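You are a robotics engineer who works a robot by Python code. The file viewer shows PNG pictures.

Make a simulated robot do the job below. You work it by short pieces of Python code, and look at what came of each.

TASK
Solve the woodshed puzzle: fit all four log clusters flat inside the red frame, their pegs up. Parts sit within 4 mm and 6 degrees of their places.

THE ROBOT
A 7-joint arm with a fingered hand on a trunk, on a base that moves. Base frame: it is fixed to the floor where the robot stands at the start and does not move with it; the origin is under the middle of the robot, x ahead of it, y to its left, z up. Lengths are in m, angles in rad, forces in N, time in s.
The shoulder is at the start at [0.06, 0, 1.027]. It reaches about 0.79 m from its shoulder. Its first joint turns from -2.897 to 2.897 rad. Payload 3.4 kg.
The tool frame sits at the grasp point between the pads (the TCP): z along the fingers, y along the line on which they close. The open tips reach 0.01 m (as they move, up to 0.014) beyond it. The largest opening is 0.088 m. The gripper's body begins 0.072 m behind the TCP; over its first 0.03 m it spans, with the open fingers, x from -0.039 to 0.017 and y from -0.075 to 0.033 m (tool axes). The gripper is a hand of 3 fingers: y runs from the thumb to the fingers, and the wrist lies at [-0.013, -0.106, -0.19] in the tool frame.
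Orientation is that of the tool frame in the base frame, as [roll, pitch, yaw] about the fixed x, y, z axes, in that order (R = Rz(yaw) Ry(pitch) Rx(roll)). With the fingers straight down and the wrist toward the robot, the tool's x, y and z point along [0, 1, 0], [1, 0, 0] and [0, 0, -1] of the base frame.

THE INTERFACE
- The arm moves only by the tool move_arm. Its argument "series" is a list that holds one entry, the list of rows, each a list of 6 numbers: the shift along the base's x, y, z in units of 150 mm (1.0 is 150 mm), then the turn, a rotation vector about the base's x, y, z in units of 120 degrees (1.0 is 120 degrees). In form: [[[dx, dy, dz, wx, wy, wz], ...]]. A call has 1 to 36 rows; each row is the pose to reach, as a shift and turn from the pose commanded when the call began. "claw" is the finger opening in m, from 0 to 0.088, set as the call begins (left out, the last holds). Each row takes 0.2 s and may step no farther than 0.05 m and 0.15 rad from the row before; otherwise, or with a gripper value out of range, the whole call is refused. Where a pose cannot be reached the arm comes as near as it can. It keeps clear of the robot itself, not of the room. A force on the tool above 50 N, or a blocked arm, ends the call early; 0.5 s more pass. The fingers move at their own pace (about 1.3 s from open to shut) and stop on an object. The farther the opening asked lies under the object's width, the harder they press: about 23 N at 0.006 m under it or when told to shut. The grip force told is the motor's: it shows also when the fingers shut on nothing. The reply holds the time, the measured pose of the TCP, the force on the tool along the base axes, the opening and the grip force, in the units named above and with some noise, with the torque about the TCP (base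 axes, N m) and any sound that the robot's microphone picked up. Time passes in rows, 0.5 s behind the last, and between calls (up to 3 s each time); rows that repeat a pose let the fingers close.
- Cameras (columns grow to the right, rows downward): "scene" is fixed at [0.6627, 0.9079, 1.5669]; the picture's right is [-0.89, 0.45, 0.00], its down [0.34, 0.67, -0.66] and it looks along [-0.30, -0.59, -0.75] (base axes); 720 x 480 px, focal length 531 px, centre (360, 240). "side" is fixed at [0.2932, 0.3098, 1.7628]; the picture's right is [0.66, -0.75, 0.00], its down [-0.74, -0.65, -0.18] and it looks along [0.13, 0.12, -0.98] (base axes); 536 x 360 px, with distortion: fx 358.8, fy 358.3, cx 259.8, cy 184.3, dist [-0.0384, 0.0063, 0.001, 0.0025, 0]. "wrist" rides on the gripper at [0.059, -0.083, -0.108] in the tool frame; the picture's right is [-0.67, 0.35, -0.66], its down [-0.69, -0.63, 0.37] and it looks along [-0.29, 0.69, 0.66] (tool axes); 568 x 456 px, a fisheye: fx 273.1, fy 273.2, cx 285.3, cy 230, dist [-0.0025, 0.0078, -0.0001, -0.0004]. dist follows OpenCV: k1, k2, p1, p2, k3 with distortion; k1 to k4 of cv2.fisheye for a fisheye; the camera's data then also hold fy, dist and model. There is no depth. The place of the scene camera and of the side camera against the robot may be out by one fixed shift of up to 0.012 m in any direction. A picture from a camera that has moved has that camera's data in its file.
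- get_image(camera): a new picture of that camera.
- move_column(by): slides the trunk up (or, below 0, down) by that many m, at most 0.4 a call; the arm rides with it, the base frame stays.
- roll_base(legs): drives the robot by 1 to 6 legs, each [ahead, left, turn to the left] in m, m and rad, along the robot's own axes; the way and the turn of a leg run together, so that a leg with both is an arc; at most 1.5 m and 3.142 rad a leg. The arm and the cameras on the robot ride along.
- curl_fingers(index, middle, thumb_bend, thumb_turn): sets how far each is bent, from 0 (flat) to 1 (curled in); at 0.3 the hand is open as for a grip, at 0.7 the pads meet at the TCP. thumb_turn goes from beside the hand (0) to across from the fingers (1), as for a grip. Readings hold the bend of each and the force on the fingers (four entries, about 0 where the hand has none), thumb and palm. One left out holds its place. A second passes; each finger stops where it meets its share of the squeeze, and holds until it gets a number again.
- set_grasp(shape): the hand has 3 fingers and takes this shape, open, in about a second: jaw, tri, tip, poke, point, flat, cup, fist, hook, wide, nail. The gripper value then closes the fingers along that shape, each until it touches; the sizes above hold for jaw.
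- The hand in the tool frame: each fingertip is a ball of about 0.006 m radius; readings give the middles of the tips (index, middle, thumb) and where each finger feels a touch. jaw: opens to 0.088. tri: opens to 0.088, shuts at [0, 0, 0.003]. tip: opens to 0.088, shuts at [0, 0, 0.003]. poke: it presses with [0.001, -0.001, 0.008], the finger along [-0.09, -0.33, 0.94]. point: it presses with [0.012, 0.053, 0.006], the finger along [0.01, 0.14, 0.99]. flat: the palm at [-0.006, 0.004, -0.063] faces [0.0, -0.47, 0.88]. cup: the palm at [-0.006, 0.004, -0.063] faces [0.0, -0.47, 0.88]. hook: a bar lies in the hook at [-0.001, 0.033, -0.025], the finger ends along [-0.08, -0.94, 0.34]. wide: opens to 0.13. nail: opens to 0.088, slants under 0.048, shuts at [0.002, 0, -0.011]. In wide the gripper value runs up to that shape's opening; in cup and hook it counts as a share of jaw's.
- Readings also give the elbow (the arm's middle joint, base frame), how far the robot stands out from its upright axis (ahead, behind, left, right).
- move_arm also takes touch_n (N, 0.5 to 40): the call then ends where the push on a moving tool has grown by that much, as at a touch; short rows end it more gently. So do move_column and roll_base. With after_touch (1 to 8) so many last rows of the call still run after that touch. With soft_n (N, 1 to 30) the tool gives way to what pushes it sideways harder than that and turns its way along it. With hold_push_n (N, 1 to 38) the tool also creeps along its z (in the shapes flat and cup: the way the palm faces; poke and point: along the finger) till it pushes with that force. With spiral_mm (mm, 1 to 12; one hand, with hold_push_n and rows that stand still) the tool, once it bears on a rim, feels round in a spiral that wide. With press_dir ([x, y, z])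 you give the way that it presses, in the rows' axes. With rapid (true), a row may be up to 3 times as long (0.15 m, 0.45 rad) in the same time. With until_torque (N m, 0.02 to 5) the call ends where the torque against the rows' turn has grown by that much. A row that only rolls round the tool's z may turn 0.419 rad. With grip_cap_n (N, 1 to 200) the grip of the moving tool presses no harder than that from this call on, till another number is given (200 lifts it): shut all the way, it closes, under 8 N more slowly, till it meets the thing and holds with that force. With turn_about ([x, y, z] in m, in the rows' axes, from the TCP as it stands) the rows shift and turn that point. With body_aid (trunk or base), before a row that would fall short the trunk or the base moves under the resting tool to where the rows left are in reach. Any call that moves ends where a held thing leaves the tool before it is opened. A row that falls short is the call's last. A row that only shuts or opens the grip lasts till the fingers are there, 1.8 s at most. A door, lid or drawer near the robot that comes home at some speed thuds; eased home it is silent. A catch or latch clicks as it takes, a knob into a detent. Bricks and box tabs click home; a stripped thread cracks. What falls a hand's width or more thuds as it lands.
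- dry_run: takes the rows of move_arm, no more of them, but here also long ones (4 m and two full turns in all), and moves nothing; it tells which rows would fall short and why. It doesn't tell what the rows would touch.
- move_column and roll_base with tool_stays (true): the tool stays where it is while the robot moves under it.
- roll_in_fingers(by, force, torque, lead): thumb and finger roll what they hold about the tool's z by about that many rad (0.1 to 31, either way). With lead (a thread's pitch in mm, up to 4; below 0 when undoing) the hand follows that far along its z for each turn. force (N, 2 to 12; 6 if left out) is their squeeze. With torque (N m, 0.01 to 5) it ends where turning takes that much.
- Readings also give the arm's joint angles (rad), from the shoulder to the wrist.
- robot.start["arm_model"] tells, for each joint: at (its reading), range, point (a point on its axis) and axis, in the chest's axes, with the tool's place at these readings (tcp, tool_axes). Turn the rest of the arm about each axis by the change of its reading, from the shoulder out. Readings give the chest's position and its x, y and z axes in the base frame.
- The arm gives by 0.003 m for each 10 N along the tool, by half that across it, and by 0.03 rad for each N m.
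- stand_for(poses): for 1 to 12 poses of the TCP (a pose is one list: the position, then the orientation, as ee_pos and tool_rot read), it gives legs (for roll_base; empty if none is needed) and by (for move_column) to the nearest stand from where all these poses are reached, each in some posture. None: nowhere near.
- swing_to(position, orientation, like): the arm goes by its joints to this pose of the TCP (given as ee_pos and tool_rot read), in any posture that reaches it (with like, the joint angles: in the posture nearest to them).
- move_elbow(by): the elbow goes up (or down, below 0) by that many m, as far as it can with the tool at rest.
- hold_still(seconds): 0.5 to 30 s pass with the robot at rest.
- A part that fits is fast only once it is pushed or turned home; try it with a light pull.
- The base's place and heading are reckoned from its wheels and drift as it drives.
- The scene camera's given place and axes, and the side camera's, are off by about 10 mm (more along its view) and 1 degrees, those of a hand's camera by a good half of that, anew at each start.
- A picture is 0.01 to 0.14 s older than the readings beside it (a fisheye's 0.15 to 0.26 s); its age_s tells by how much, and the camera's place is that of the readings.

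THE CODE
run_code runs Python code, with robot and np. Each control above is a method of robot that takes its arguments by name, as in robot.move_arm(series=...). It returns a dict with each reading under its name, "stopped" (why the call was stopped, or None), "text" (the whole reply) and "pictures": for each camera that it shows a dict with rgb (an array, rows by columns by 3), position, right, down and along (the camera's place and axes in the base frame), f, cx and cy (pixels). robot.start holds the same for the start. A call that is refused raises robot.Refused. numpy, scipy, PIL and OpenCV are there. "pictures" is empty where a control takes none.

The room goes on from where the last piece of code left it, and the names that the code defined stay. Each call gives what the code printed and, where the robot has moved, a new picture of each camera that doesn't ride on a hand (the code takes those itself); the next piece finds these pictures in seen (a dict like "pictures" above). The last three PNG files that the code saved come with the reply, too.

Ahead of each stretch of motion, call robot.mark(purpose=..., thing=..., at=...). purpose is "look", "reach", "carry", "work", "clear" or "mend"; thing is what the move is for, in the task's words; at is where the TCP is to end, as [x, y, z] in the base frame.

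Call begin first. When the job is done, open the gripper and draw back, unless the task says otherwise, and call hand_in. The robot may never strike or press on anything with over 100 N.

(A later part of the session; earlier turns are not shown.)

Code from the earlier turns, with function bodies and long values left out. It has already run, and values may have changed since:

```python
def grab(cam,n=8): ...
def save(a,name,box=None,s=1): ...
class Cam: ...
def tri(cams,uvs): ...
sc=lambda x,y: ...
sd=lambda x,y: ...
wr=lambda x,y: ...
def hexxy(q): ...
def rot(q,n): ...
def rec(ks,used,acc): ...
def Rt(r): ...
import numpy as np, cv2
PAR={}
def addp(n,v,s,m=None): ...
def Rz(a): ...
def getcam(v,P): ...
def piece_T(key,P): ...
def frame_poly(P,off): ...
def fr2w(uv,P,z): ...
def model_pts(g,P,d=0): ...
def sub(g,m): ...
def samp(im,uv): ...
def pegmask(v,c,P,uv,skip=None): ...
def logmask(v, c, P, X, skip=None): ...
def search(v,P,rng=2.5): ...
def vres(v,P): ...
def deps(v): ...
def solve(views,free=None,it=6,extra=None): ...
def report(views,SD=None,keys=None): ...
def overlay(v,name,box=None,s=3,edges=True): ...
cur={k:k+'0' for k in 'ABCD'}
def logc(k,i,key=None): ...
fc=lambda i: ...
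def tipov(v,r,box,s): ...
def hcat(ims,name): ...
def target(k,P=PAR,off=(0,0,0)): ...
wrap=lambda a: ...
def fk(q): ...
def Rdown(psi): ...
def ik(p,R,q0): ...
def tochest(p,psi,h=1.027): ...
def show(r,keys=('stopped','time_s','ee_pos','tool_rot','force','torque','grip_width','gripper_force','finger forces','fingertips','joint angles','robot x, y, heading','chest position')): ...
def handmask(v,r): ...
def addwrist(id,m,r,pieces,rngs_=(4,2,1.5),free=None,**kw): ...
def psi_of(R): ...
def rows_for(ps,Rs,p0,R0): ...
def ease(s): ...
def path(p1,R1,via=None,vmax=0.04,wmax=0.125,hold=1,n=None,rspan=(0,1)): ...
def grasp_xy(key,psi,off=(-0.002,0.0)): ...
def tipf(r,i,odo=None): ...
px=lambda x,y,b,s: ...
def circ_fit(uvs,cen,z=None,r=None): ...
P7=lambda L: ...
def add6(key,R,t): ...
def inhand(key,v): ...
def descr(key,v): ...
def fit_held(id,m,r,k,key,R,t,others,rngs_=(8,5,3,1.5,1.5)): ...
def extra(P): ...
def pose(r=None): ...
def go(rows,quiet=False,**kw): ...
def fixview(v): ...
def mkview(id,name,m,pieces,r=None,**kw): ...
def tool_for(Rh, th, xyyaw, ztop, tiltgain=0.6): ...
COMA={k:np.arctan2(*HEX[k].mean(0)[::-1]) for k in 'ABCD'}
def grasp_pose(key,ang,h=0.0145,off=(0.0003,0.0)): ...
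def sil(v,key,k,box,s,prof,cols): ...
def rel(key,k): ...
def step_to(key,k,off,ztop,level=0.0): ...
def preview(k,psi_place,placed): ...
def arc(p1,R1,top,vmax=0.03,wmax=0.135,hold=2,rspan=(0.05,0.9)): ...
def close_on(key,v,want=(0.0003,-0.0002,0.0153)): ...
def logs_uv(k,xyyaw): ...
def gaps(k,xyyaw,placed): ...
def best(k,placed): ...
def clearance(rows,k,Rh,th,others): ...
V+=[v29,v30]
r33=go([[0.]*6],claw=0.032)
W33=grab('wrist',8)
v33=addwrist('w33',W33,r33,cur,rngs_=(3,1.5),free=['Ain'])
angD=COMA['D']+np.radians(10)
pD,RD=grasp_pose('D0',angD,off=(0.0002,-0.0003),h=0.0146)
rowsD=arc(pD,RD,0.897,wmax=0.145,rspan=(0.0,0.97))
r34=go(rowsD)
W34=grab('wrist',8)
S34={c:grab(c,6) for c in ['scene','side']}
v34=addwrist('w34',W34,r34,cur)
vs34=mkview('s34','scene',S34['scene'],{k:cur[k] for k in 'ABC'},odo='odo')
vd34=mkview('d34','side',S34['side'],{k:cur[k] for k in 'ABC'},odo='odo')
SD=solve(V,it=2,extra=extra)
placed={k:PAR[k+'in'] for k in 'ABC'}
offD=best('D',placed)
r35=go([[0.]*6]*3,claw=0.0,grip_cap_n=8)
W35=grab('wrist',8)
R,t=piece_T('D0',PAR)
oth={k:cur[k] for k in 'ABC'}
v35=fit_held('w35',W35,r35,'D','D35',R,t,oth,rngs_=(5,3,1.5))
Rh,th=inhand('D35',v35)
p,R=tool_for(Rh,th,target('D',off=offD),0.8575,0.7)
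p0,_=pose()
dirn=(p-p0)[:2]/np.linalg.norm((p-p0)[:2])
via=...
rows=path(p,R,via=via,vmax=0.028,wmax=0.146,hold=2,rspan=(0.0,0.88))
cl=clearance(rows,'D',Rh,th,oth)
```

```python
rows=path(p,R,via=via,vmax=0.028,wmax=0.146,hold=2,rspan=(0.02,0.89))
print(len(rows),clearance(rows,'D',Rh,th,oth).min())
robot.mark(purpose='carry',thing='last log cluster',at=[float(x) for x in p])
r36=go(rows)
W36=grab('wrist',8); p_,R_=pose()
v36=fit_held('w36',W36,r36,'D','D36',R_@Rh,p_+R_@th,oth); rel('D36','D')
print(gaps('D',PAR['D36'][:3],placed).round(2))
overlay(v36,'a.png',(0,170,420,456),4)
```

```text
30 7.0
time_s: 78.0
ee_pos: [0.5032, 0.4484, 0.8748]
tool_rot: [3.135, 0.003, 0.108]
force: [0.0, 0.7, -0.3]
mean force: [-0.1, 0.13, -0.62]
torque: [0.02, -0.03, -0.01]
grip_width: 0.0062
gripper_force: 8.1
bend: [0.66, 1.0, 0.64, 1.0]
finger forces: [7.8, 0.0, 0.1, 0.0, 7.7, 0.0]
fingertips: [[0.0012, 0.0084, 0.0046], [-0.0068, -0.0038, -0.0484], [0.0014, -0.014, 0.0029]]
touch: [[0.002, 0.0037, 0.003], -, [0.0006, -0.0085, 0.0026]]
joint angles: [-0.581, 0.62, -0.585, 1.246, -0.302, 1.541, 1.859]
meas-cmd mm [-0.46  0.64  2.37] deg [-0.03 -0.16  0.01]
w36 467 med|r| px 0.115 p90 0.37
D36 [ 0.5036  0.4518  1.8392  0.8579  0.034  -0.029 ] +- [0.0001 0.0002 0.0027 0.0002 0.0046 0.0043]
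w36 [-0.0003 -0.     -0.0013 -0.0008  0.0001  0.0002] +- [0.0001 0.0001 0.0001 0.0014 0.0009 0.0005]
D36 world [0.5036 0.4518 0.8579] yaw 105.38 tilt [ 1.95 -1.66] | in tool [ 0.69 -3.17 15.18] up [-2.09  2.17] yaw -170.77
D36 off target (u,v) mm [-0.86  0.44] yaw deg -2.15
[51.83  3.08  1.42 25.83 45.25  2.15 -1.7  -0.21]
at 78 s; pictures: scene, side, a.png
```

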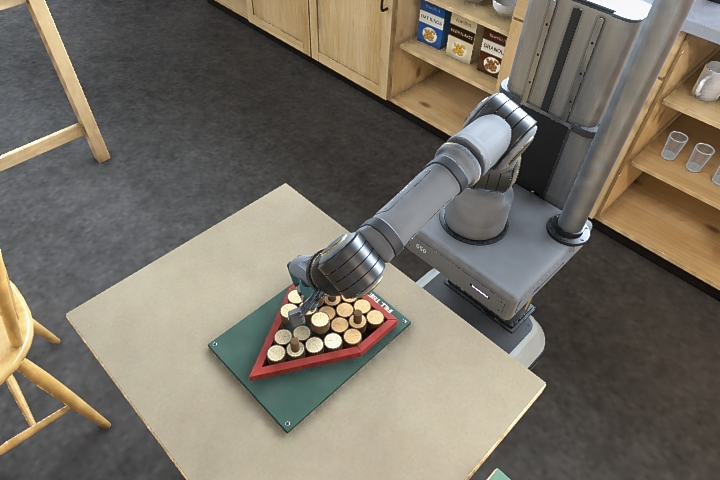

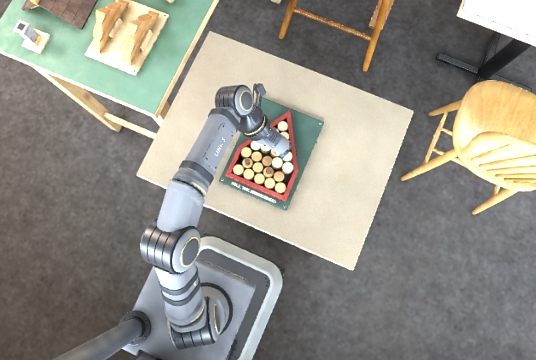

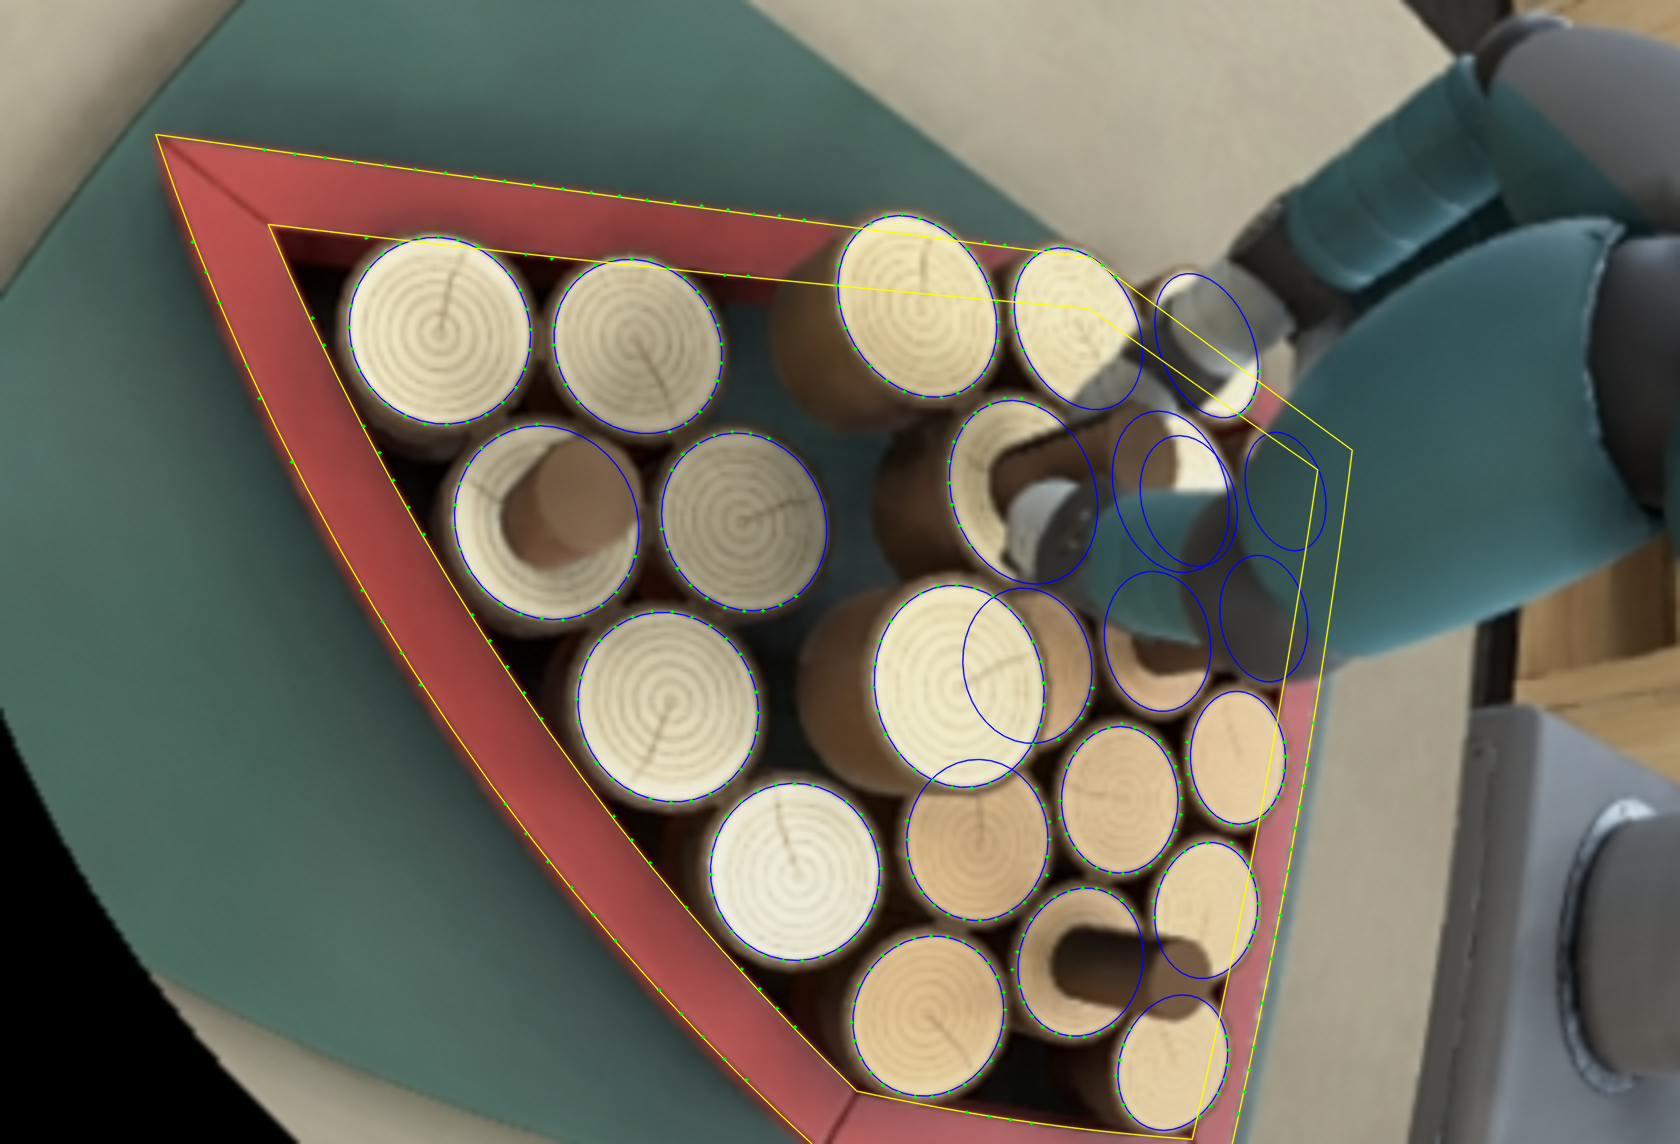

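```python
V+=[v35,v36]
SD=solve(V,it=2,extra=extra); descr('D36',v36); rel('D36','D'); ZIN=PAR['zt'][0]+PAR['bh'][0]
placed={k:PAR[k+'in'] for k in 'ABC'}; offD=best('D',placed)
p,R=step_to('D36','D',offD,ZIN+0.0215,level=1.0)
p0,_=pose()
rows=path(p,R,via=[np.r_[p[:2],p0[2]-0.002]],n=4,hold=2,rspan=(0,0.7))
robot.mark(purpose='carry',thing='last log cluster',at=[float(x) for x in p])
r37=go(rows)
W37=grab('wrist',8); p_,R_=pose(); Rh,th=inhand('D36',v36)
v37=fit_held('w37',W37,r37,'D','D37',R_@Rh,p_+R_@th,oth); rel('D37','D')
print(gaps('D',PAR['D37'][:3],placed).round(2))
overlay(v37,'a.png',(0,170,420,456),4)
```

```text
D36 world [0.5036 0.4518 0.8579] yaw 105.37 tilt [ 1.96 -1.66] | in tool [ 0.64 -3.14 15.29] up [-2.1   2.17] yaw -170.77
D36 off target (u,v) mm [-0.86  0.43] yaw deg -2.15
D best off [ 0.55 -0.35 -0.09] gaps [52.64  0.7   1.08 27.95 46.65  1.28  0.69  1.24]
time_s: 79.3
ee_pos: [0.5041, 0.449, 0.866]
tool_rot: [3.106, 0.03, 0.139]
force: [-0.6, -0.4, -0.5]
mean force: [-0.08, -0.18, -0.59]
torque: [-0.01, 0.0, 0.0]
grip_width: 0.0062
gripper_force: 8.0
bend: [0.66, 1.0, 0.64, 1.0]
finger forces: [7.8, 0.1, 0.1, 0.0, 7.7, 0.0]
fingertips: [[0.0012, 0.0084, 0.0046], [-0.0068, -0.0038, -0.0484], [0.0014, -0.014, 0.0029]]
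touch: [[0.0006, 0.0033, 0.0042], -, [0.001, -0.0091, 0.0028]]
joint angles: [-0.583, 0.641, -0.579, 1.246, -0.319, 1.538, 1.831]
meas-cmd mm [0.31 2.33 0.64] deg [ 0.1  -0.49 -0.24]
w37 464 med|r| px 0.106 p90 0.35
D37 [ 0.5037  0.45    1.8701  0.8512  0.0038 -0.0059] +- [0.0001 0.0002 0.0028 0.0002 0.0046 0.0043]
w37 [ 0.0003 -0.0007  0.0006 -0.0007  0.0023 -0.001 ] +- [0.     0.0001 0.0001 0.0013 0.0008 0.0005]
D37 world [0.5037 0.45   0.8512] yaw 107.15 tilt [ 0.22 -0.34] | in tool [ 0.71 -3.15 15.3 ] up [-2.32  2.25] yaw -170.76
D37 off target (u,v) mm [ 0.8  -0.03] yaw deg -0.37
[52.73  0.58  0.63 27.93 46.9   1.8   0.81  1.49]
at 79 s; pictures: scene, side, a.png
```

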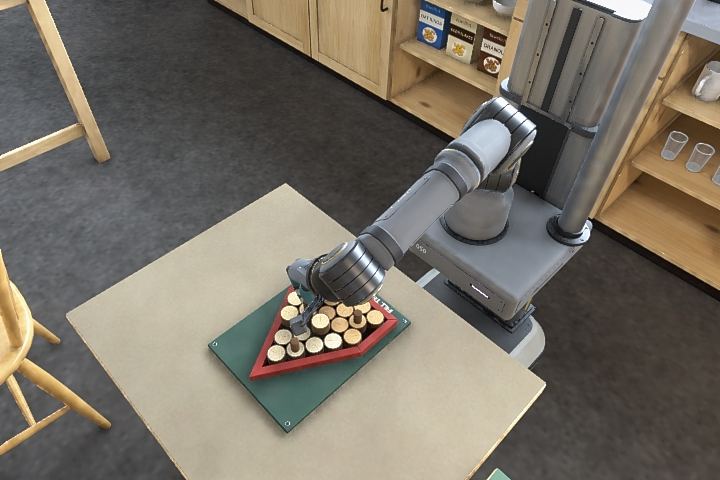

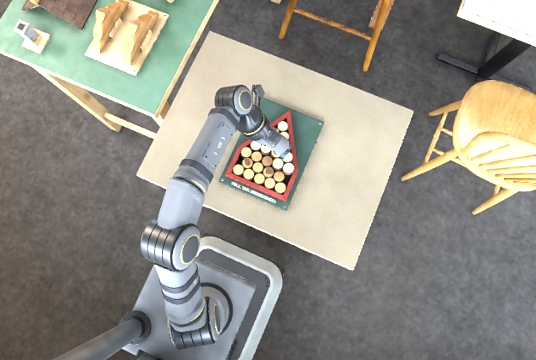

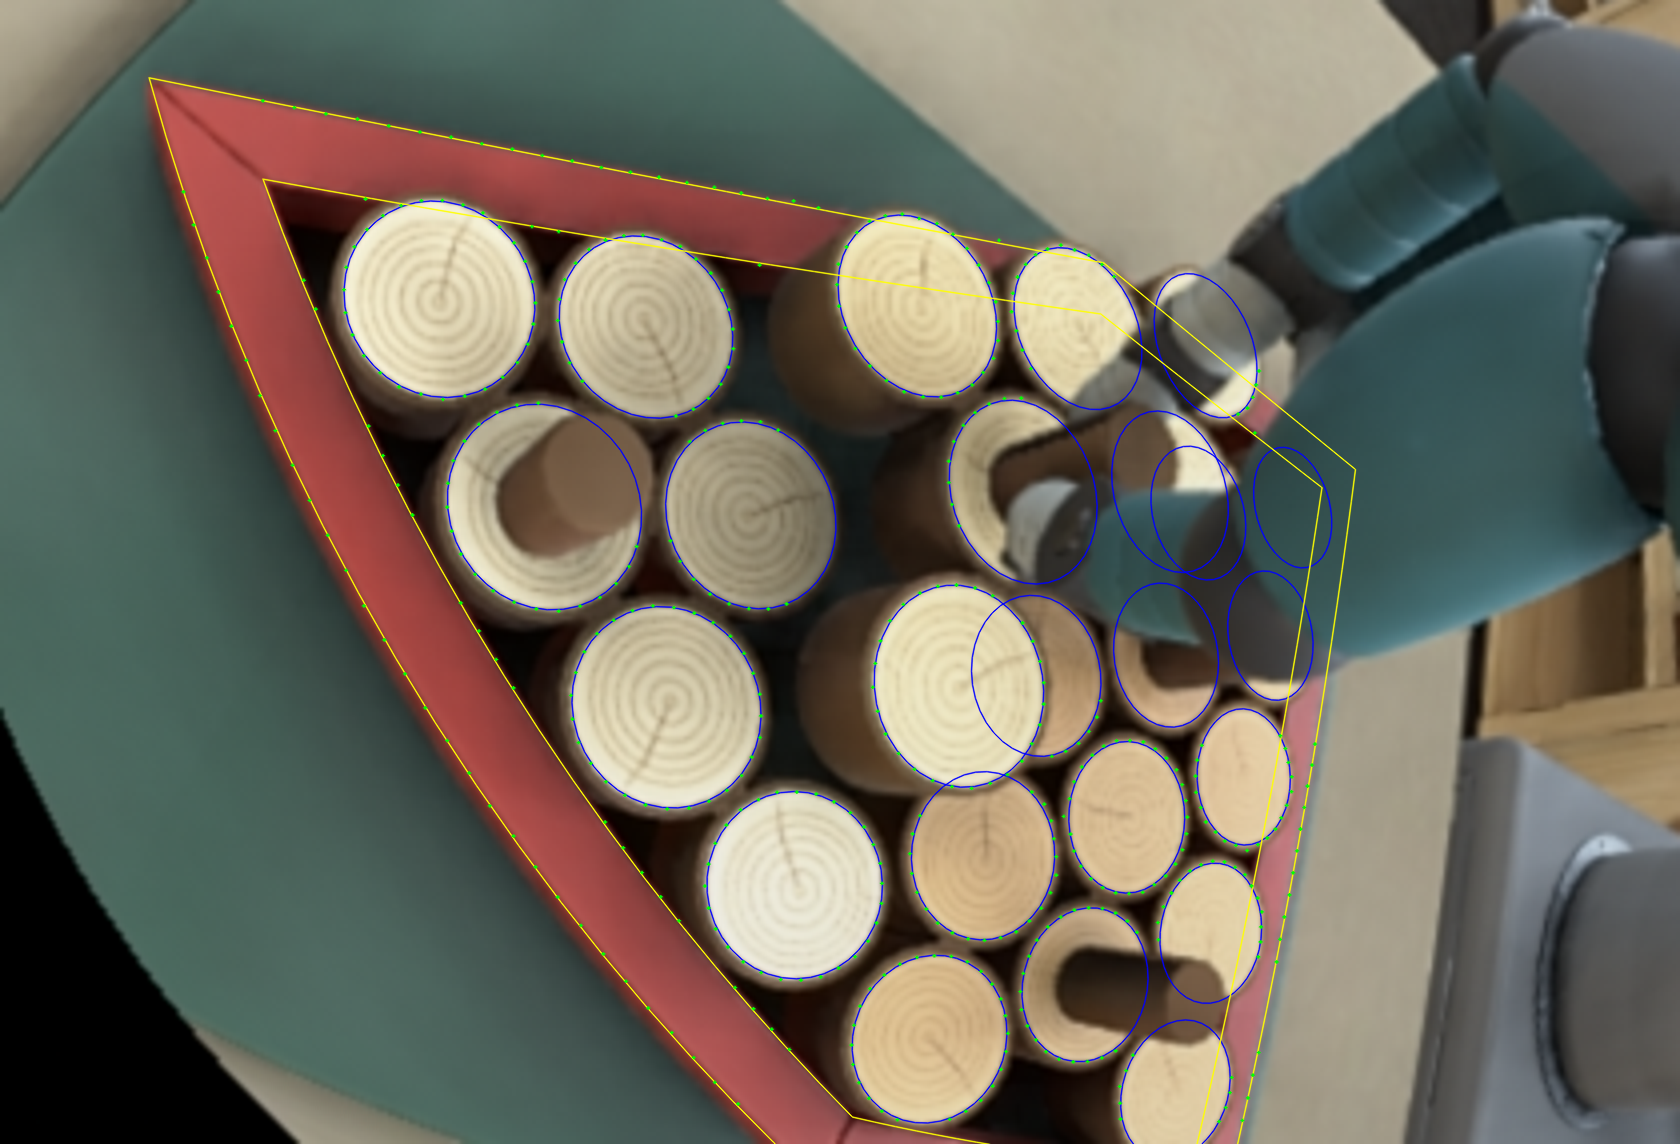

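```python
p,R=step_to('D37','D',(0.0004,-0.0002,np.radians(-0.2)),ZIN-0.0001,level=0.5)
p0,_=pose()
rows=path(p,R,via=[np.r_[p[:2],p0[2]-0.006]],n=7,hold=1,rspan=(0,0.4))
robot.mark(purpose='carry',thing='last log cluster',at=[float(x) for x in p])
r38=go(rows,touch_n=3)
W38=grab('wrist',8); p_,R_=pose(); Rh,th=inhand('D37',v37)
v38=fit_held('w38',W38,r38,'D','D38',R_@Rh,p_+R_@th,oth); rel('D38','D')
print(gaps('D',PAR['D38'][:3],placed).round(2),ZIN)
overlay(v38,'a.png',(0,150,420,456),4)
```

```text
time_s: 81.0
ee_pos: [0.5027, 0.4485, 0.8441]
tool_rot: [3.098, 0.037, 0.147]
force: [0.1, 1.0, 0.8]
torque: [0.02, -0.02, 0.02]
grip_width: 0.0062
gripper_force: 7.9
bend: [0.66, 1.0, 0.64, 1.0]
finger forces: [7.8, 0.0, 0.1, 0.0, 7.8, 0.1]
fingertips: [[0.0012, 0.0084, 0.0046], [-0.0068, -0.0038, -0.0484], [0.0014, -0.014, 0.0029]]
touch: [[0.0011, 0.0041, 0.0041], -, [0.0007, -0.0087, 0.0029]]
joint angles: [-0.588, 0.661, -0.572, 1.29, -0.319, 1.489, 1.855]
meas-cmd mm [-0.85  1.47  0.74] deg [-0.3  -0.33  0.07]
w38 472 med|r| px 0.14 p90 0.34
D38 [ 0.5033  0.4506  1.8775  0.8299 -0.008   0.0044] +- [0.0001 0.0002 0.0029 0.0002 0.0045 0.0044]
w38 [ 0.0006  0.      0.0009  0.0001  0.001  -0.0013] +- [0.     0.     0.0001 0.0012 0.0007 0.0005]
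D38 world [0.5033 0.4506 0.8299] yaw 107.57 tilt [-0.46  0.25] | in tool [ 0.7  -3.1  15.22] up [-1.94  2.04] yaw -170.77
D38 off target (u,v) mm [ 0.11 -0.27] yaw deg 0.05
[52.8   1.07  1.4  27.57 46.21  1.05  0.31  0.73] 0.8293342806016658
at 81 s; pictures: scene, side, a.png
```

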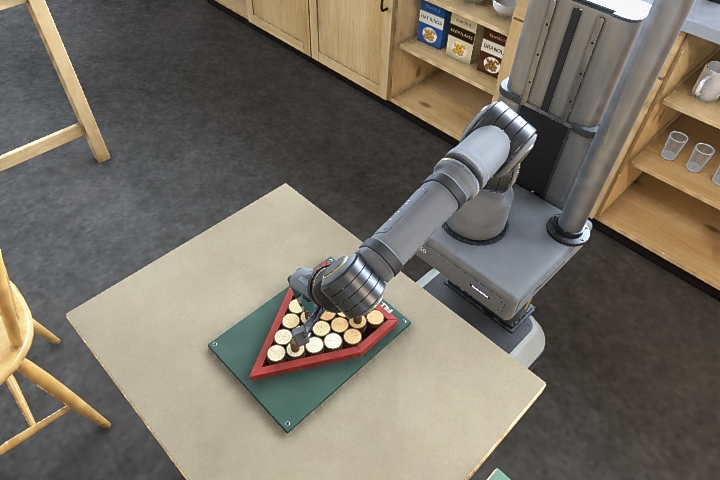

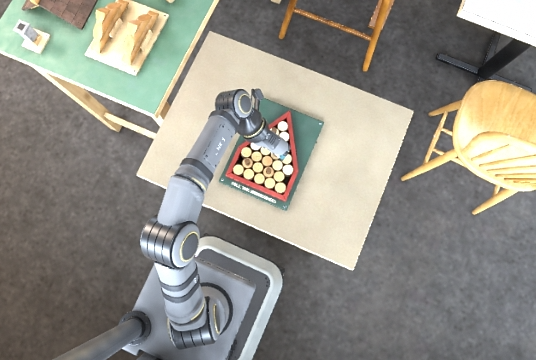

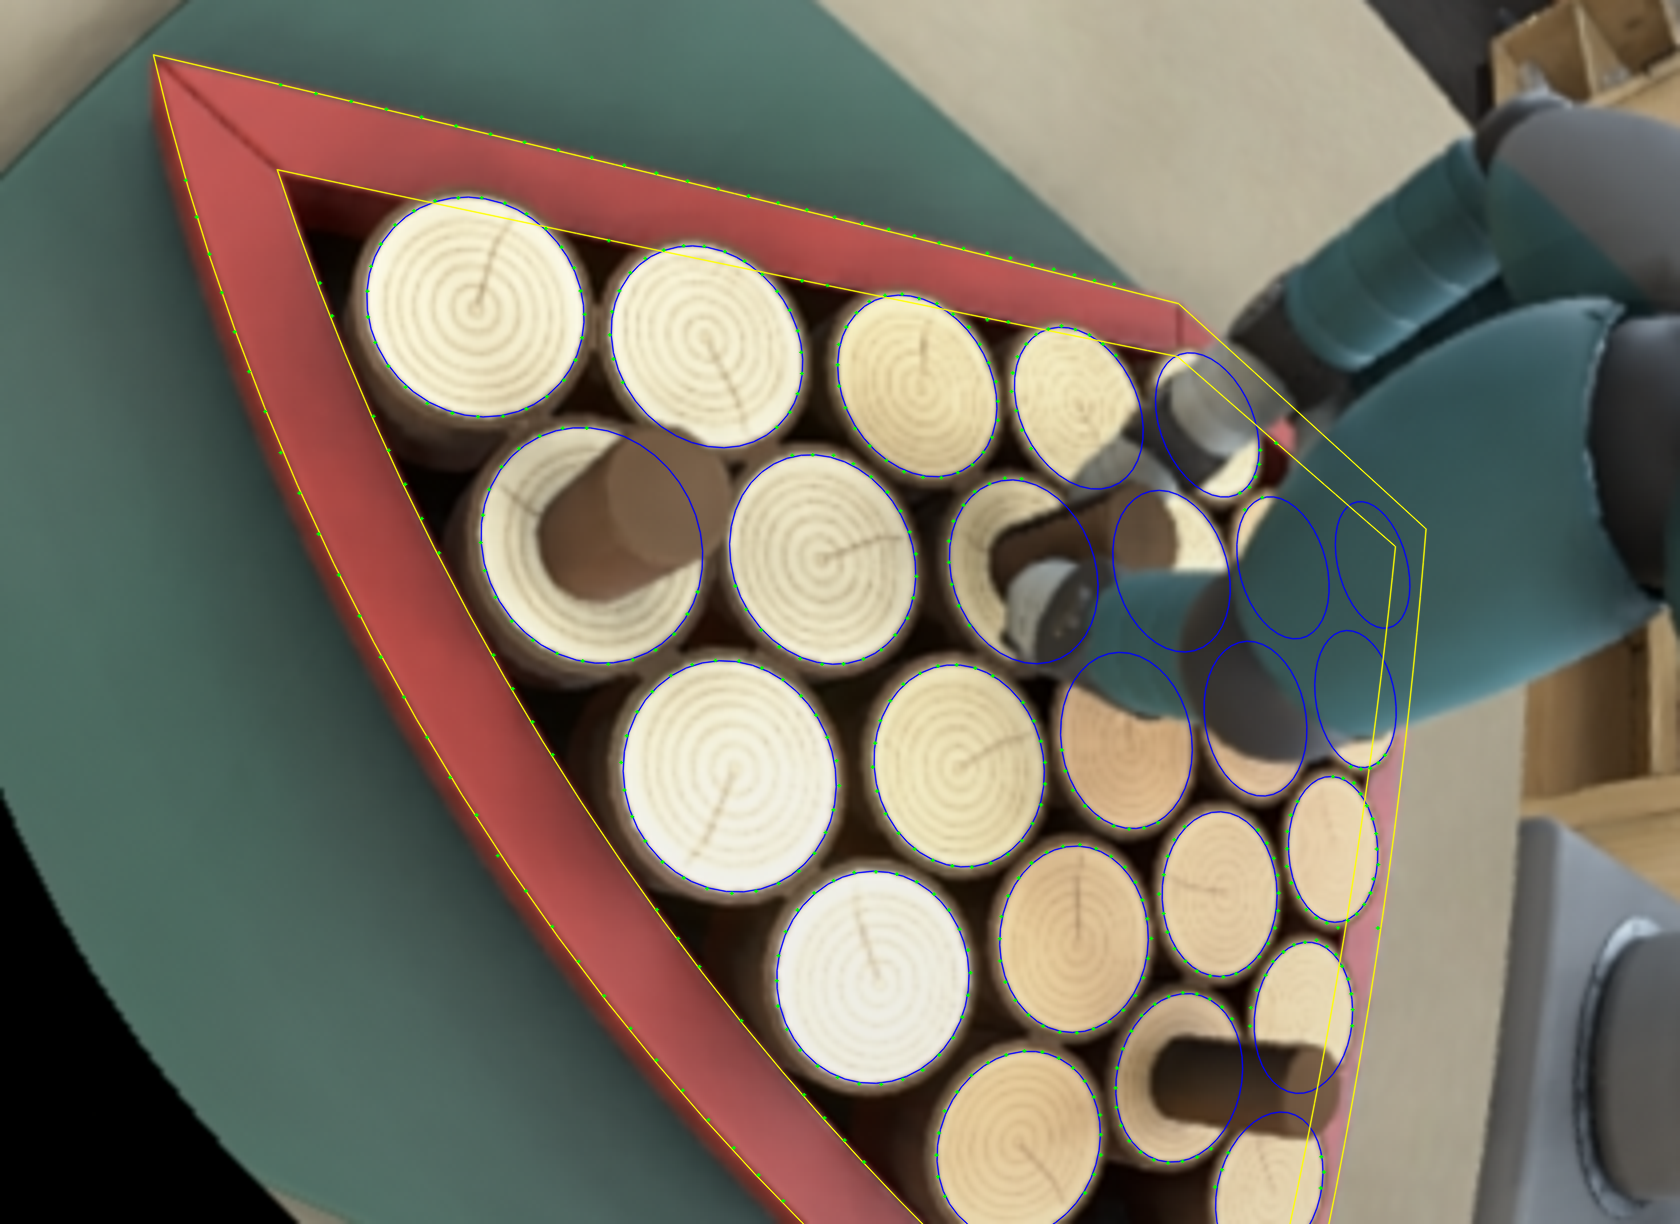

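```python
robot.mark(purpose='clear',thing='last log cluster',at=[float(x) for x in pose()[0]])
r39=go([[0.]*6],claw=0.032)
p0,R0=pose(); p=np.array([0.45,0.33,0.98])
rows=path(p,Rdown(np.radians(-50)),via=[p0+[0,0,0.07],p0+[0,0,0.13]],vmax=0.035,hold=1,rspan=(0.2,1))
print(robot.dry_run(series=[rows])['text'])
robot.mark(purpose='clear',thing='woodshed puzzle',at=[float(x) for x in p])
r40=go(rows,claw=0.06)
SF={c:grab(c,8) for c in ['scene','side','wrist']}
addp('Din',PAR['D38'][:3],[.02,.02,.2]); fin={}
for k in 'ABCD':
    R,t=piece_T(k+'in',PAR); add6(k+'F',R,t); fin[k]=k+'F'
vsF=mkview('sF','scene',SF['scene'],fin,odo='odo'); vwF=mkview('wF','wrist',SF['wrist'],fin,r40); vwF['mask']=handmask(vwF,r40)
for rng in (3,1.5,1.5):
    search(vsF,PAR,min(rng,2)); search(vwF,PAR,rng); SD=solve([vsF,vwF],free=['wF']+list(fin.values()),it=3)
report([vsF,vwF])
for k in 'ABCD':
    rel(k+'F',k); print('   top above the seated height, mm',round((PAR[k+'F'][3]-ZIN)*1000,2),'tilt deg',np.degrees(PAR[k+'F'][4:]).round(2))
save(SF['scene']['rgb'],'a.png',(200,245,420,440),6); save(SF['wrist']['rgb'],'b.png',s=2)
```

```text
time_s: 82.4
ee_pos: [0.5026, 0.4485, 0.844]
tool_rot: [3.098, 0.037, 0.147]
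force: [-0.1, -0.2, 1.0]
mean force: [0.07, -0.11, 0.23]
torque: [0.0, 0.04, -0.01]
grip_width: 0.0309
gripper_force: 0.0
bend: [0.54, 0.94, 0.56, 1.0]
finger forces: [0.0, 0.0, 0.1, 0.0, 0.0, 0.0]
fingertips: [[0.0001, 0.0217, 0.0042], [-0.0068, -0.0036, -0.0411], [-0.0001, -0.023, 0.0034]]
joint angles: [-0.588, 0.66, -0.574, 1.292, -0.319, 1.487, 1.855]
meas-cmd mm [-0.95  1.47  0.64] deg [-0.3  -0.33  0.07]
every row is in reach
fingertips at the last pose, as now bent (base frame): [[0.464, 0.314, 0.976], [0.443, 0.329, 1.02], [0.435, 0.349, 0.977]]
time_s: 84.8
ee_pos: [0.4484, 0.3313, 0.981]
tool_rot: [3.141, -0.003, 0.693]
force: [0.4, 1.0, -0.9]
torque: [-0.01, 0.01, -0.02]
grip_width: 0.0618
gripper_force: 0.0
bend: [0.42, 0.93, 0.42, 0.99]
finger forces: [0.1, 0.0, 0.1, 0.1, 0.0, 0.1]
fingertips: [[-0.0004, 0.0361, 0.003], [-0.0067, -0.0028, -0.0397], [0.0001, -0.0355, 0.0027]]
joint angles: [-0.641, -0.134, -0.62, 1.754, -0.703, 1.293, 1.325]
meas-cmd mm [-1.6  1.3  1. ] deg [ 0.08 -0.15 -0.29]
sF 763 med|r| px 0.078 p90 0.31
wF 626 med|r| px 0.134 p90 0.51
AF off target (u,v) mm [ 0.08 -0.63] yaw deg 0.04
   top above the seated height, mm -0.8 tilt deg [-0.52 -0.01]
BF off target (u,v) mm [ 0.93 -0.64] yaw deg 0.1
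   top above the seated height, mm -0.45 tilt deg [-0.41 -0.41]
CF off target (u,v) mm [0.67 1.43] yaw deg -0.15
   top above the seated height, mm -0.85 tilt deg [-0.87  0.19]
DF off target (u,v) mm [ 0.3  -0.64] yaw deg 0.15
   top above the seated height, mm -0.63 tilt deg [-0.3  -0.18]
at 85 s; pictures: scene, side, a.png, b.png
```

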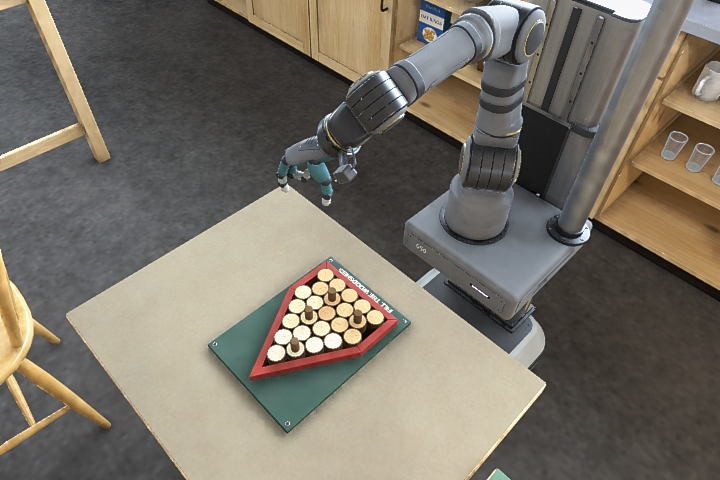

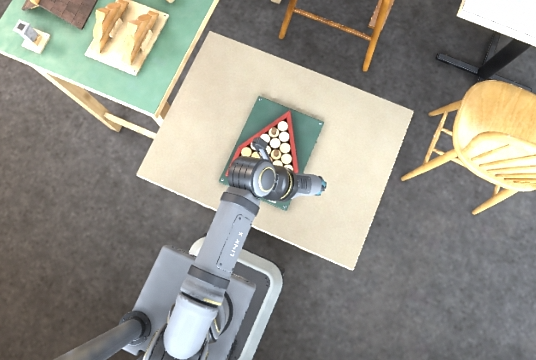

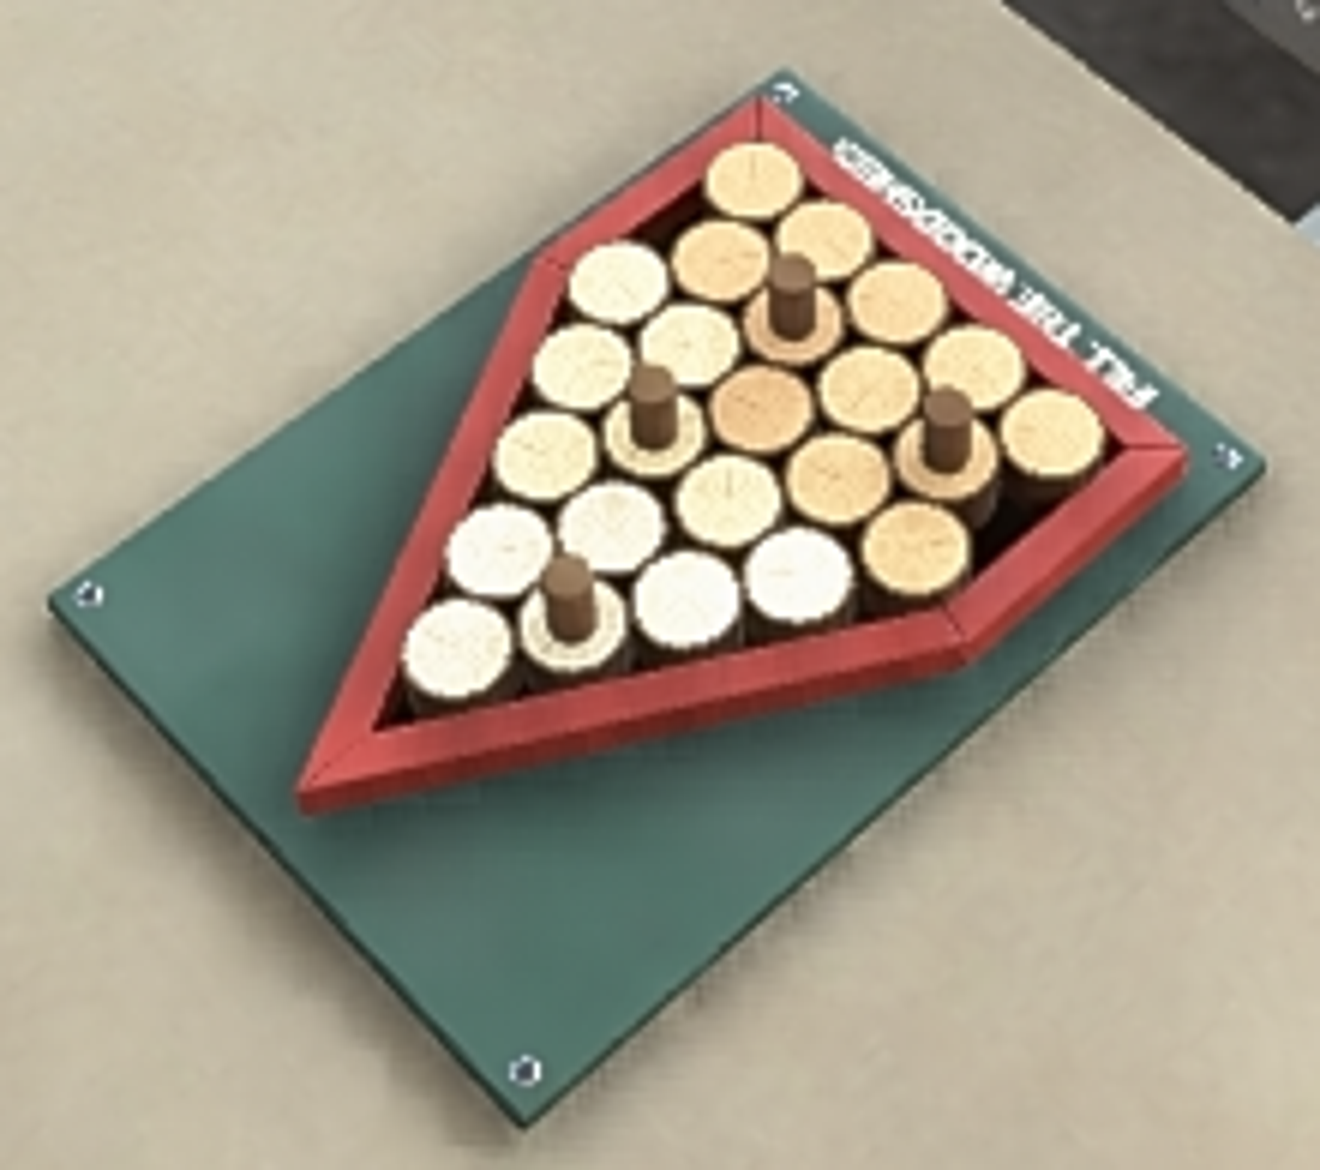

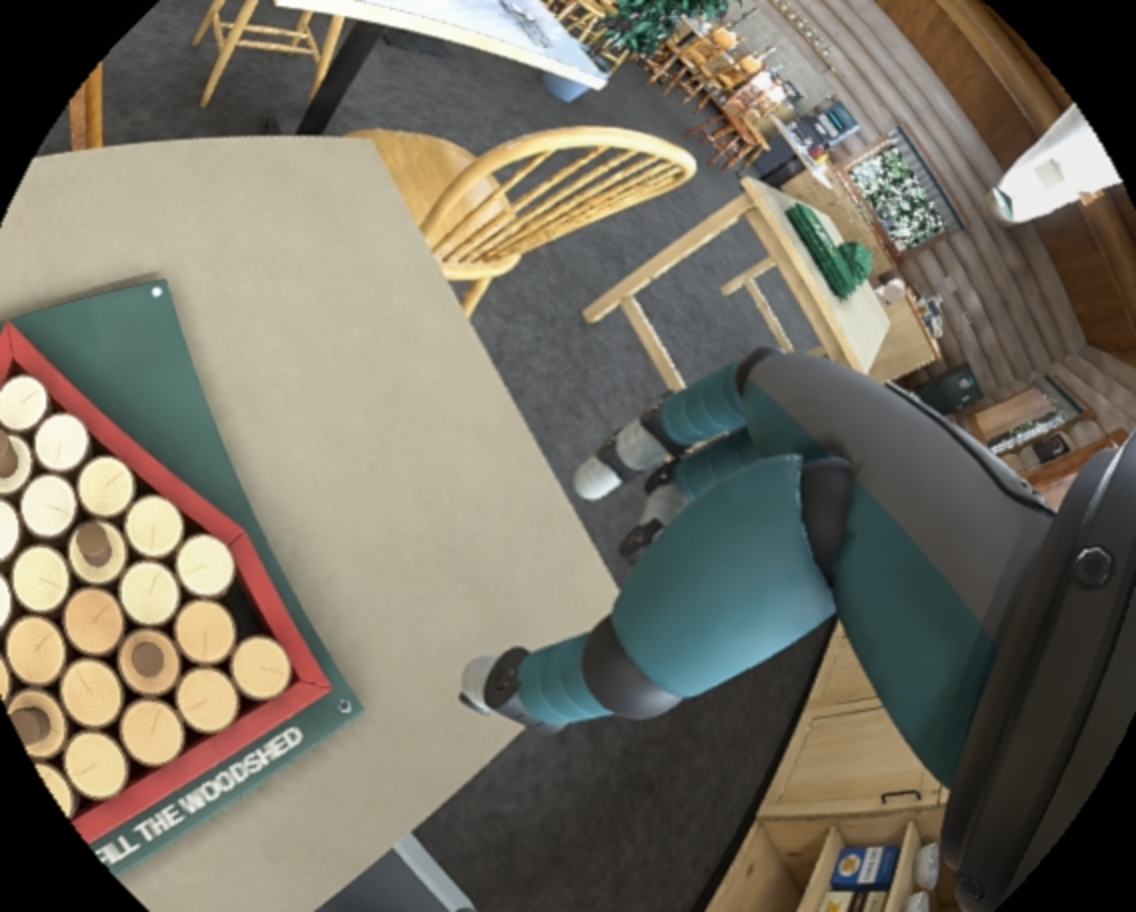

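Request:
hand_in()

```text
Handed in.
```

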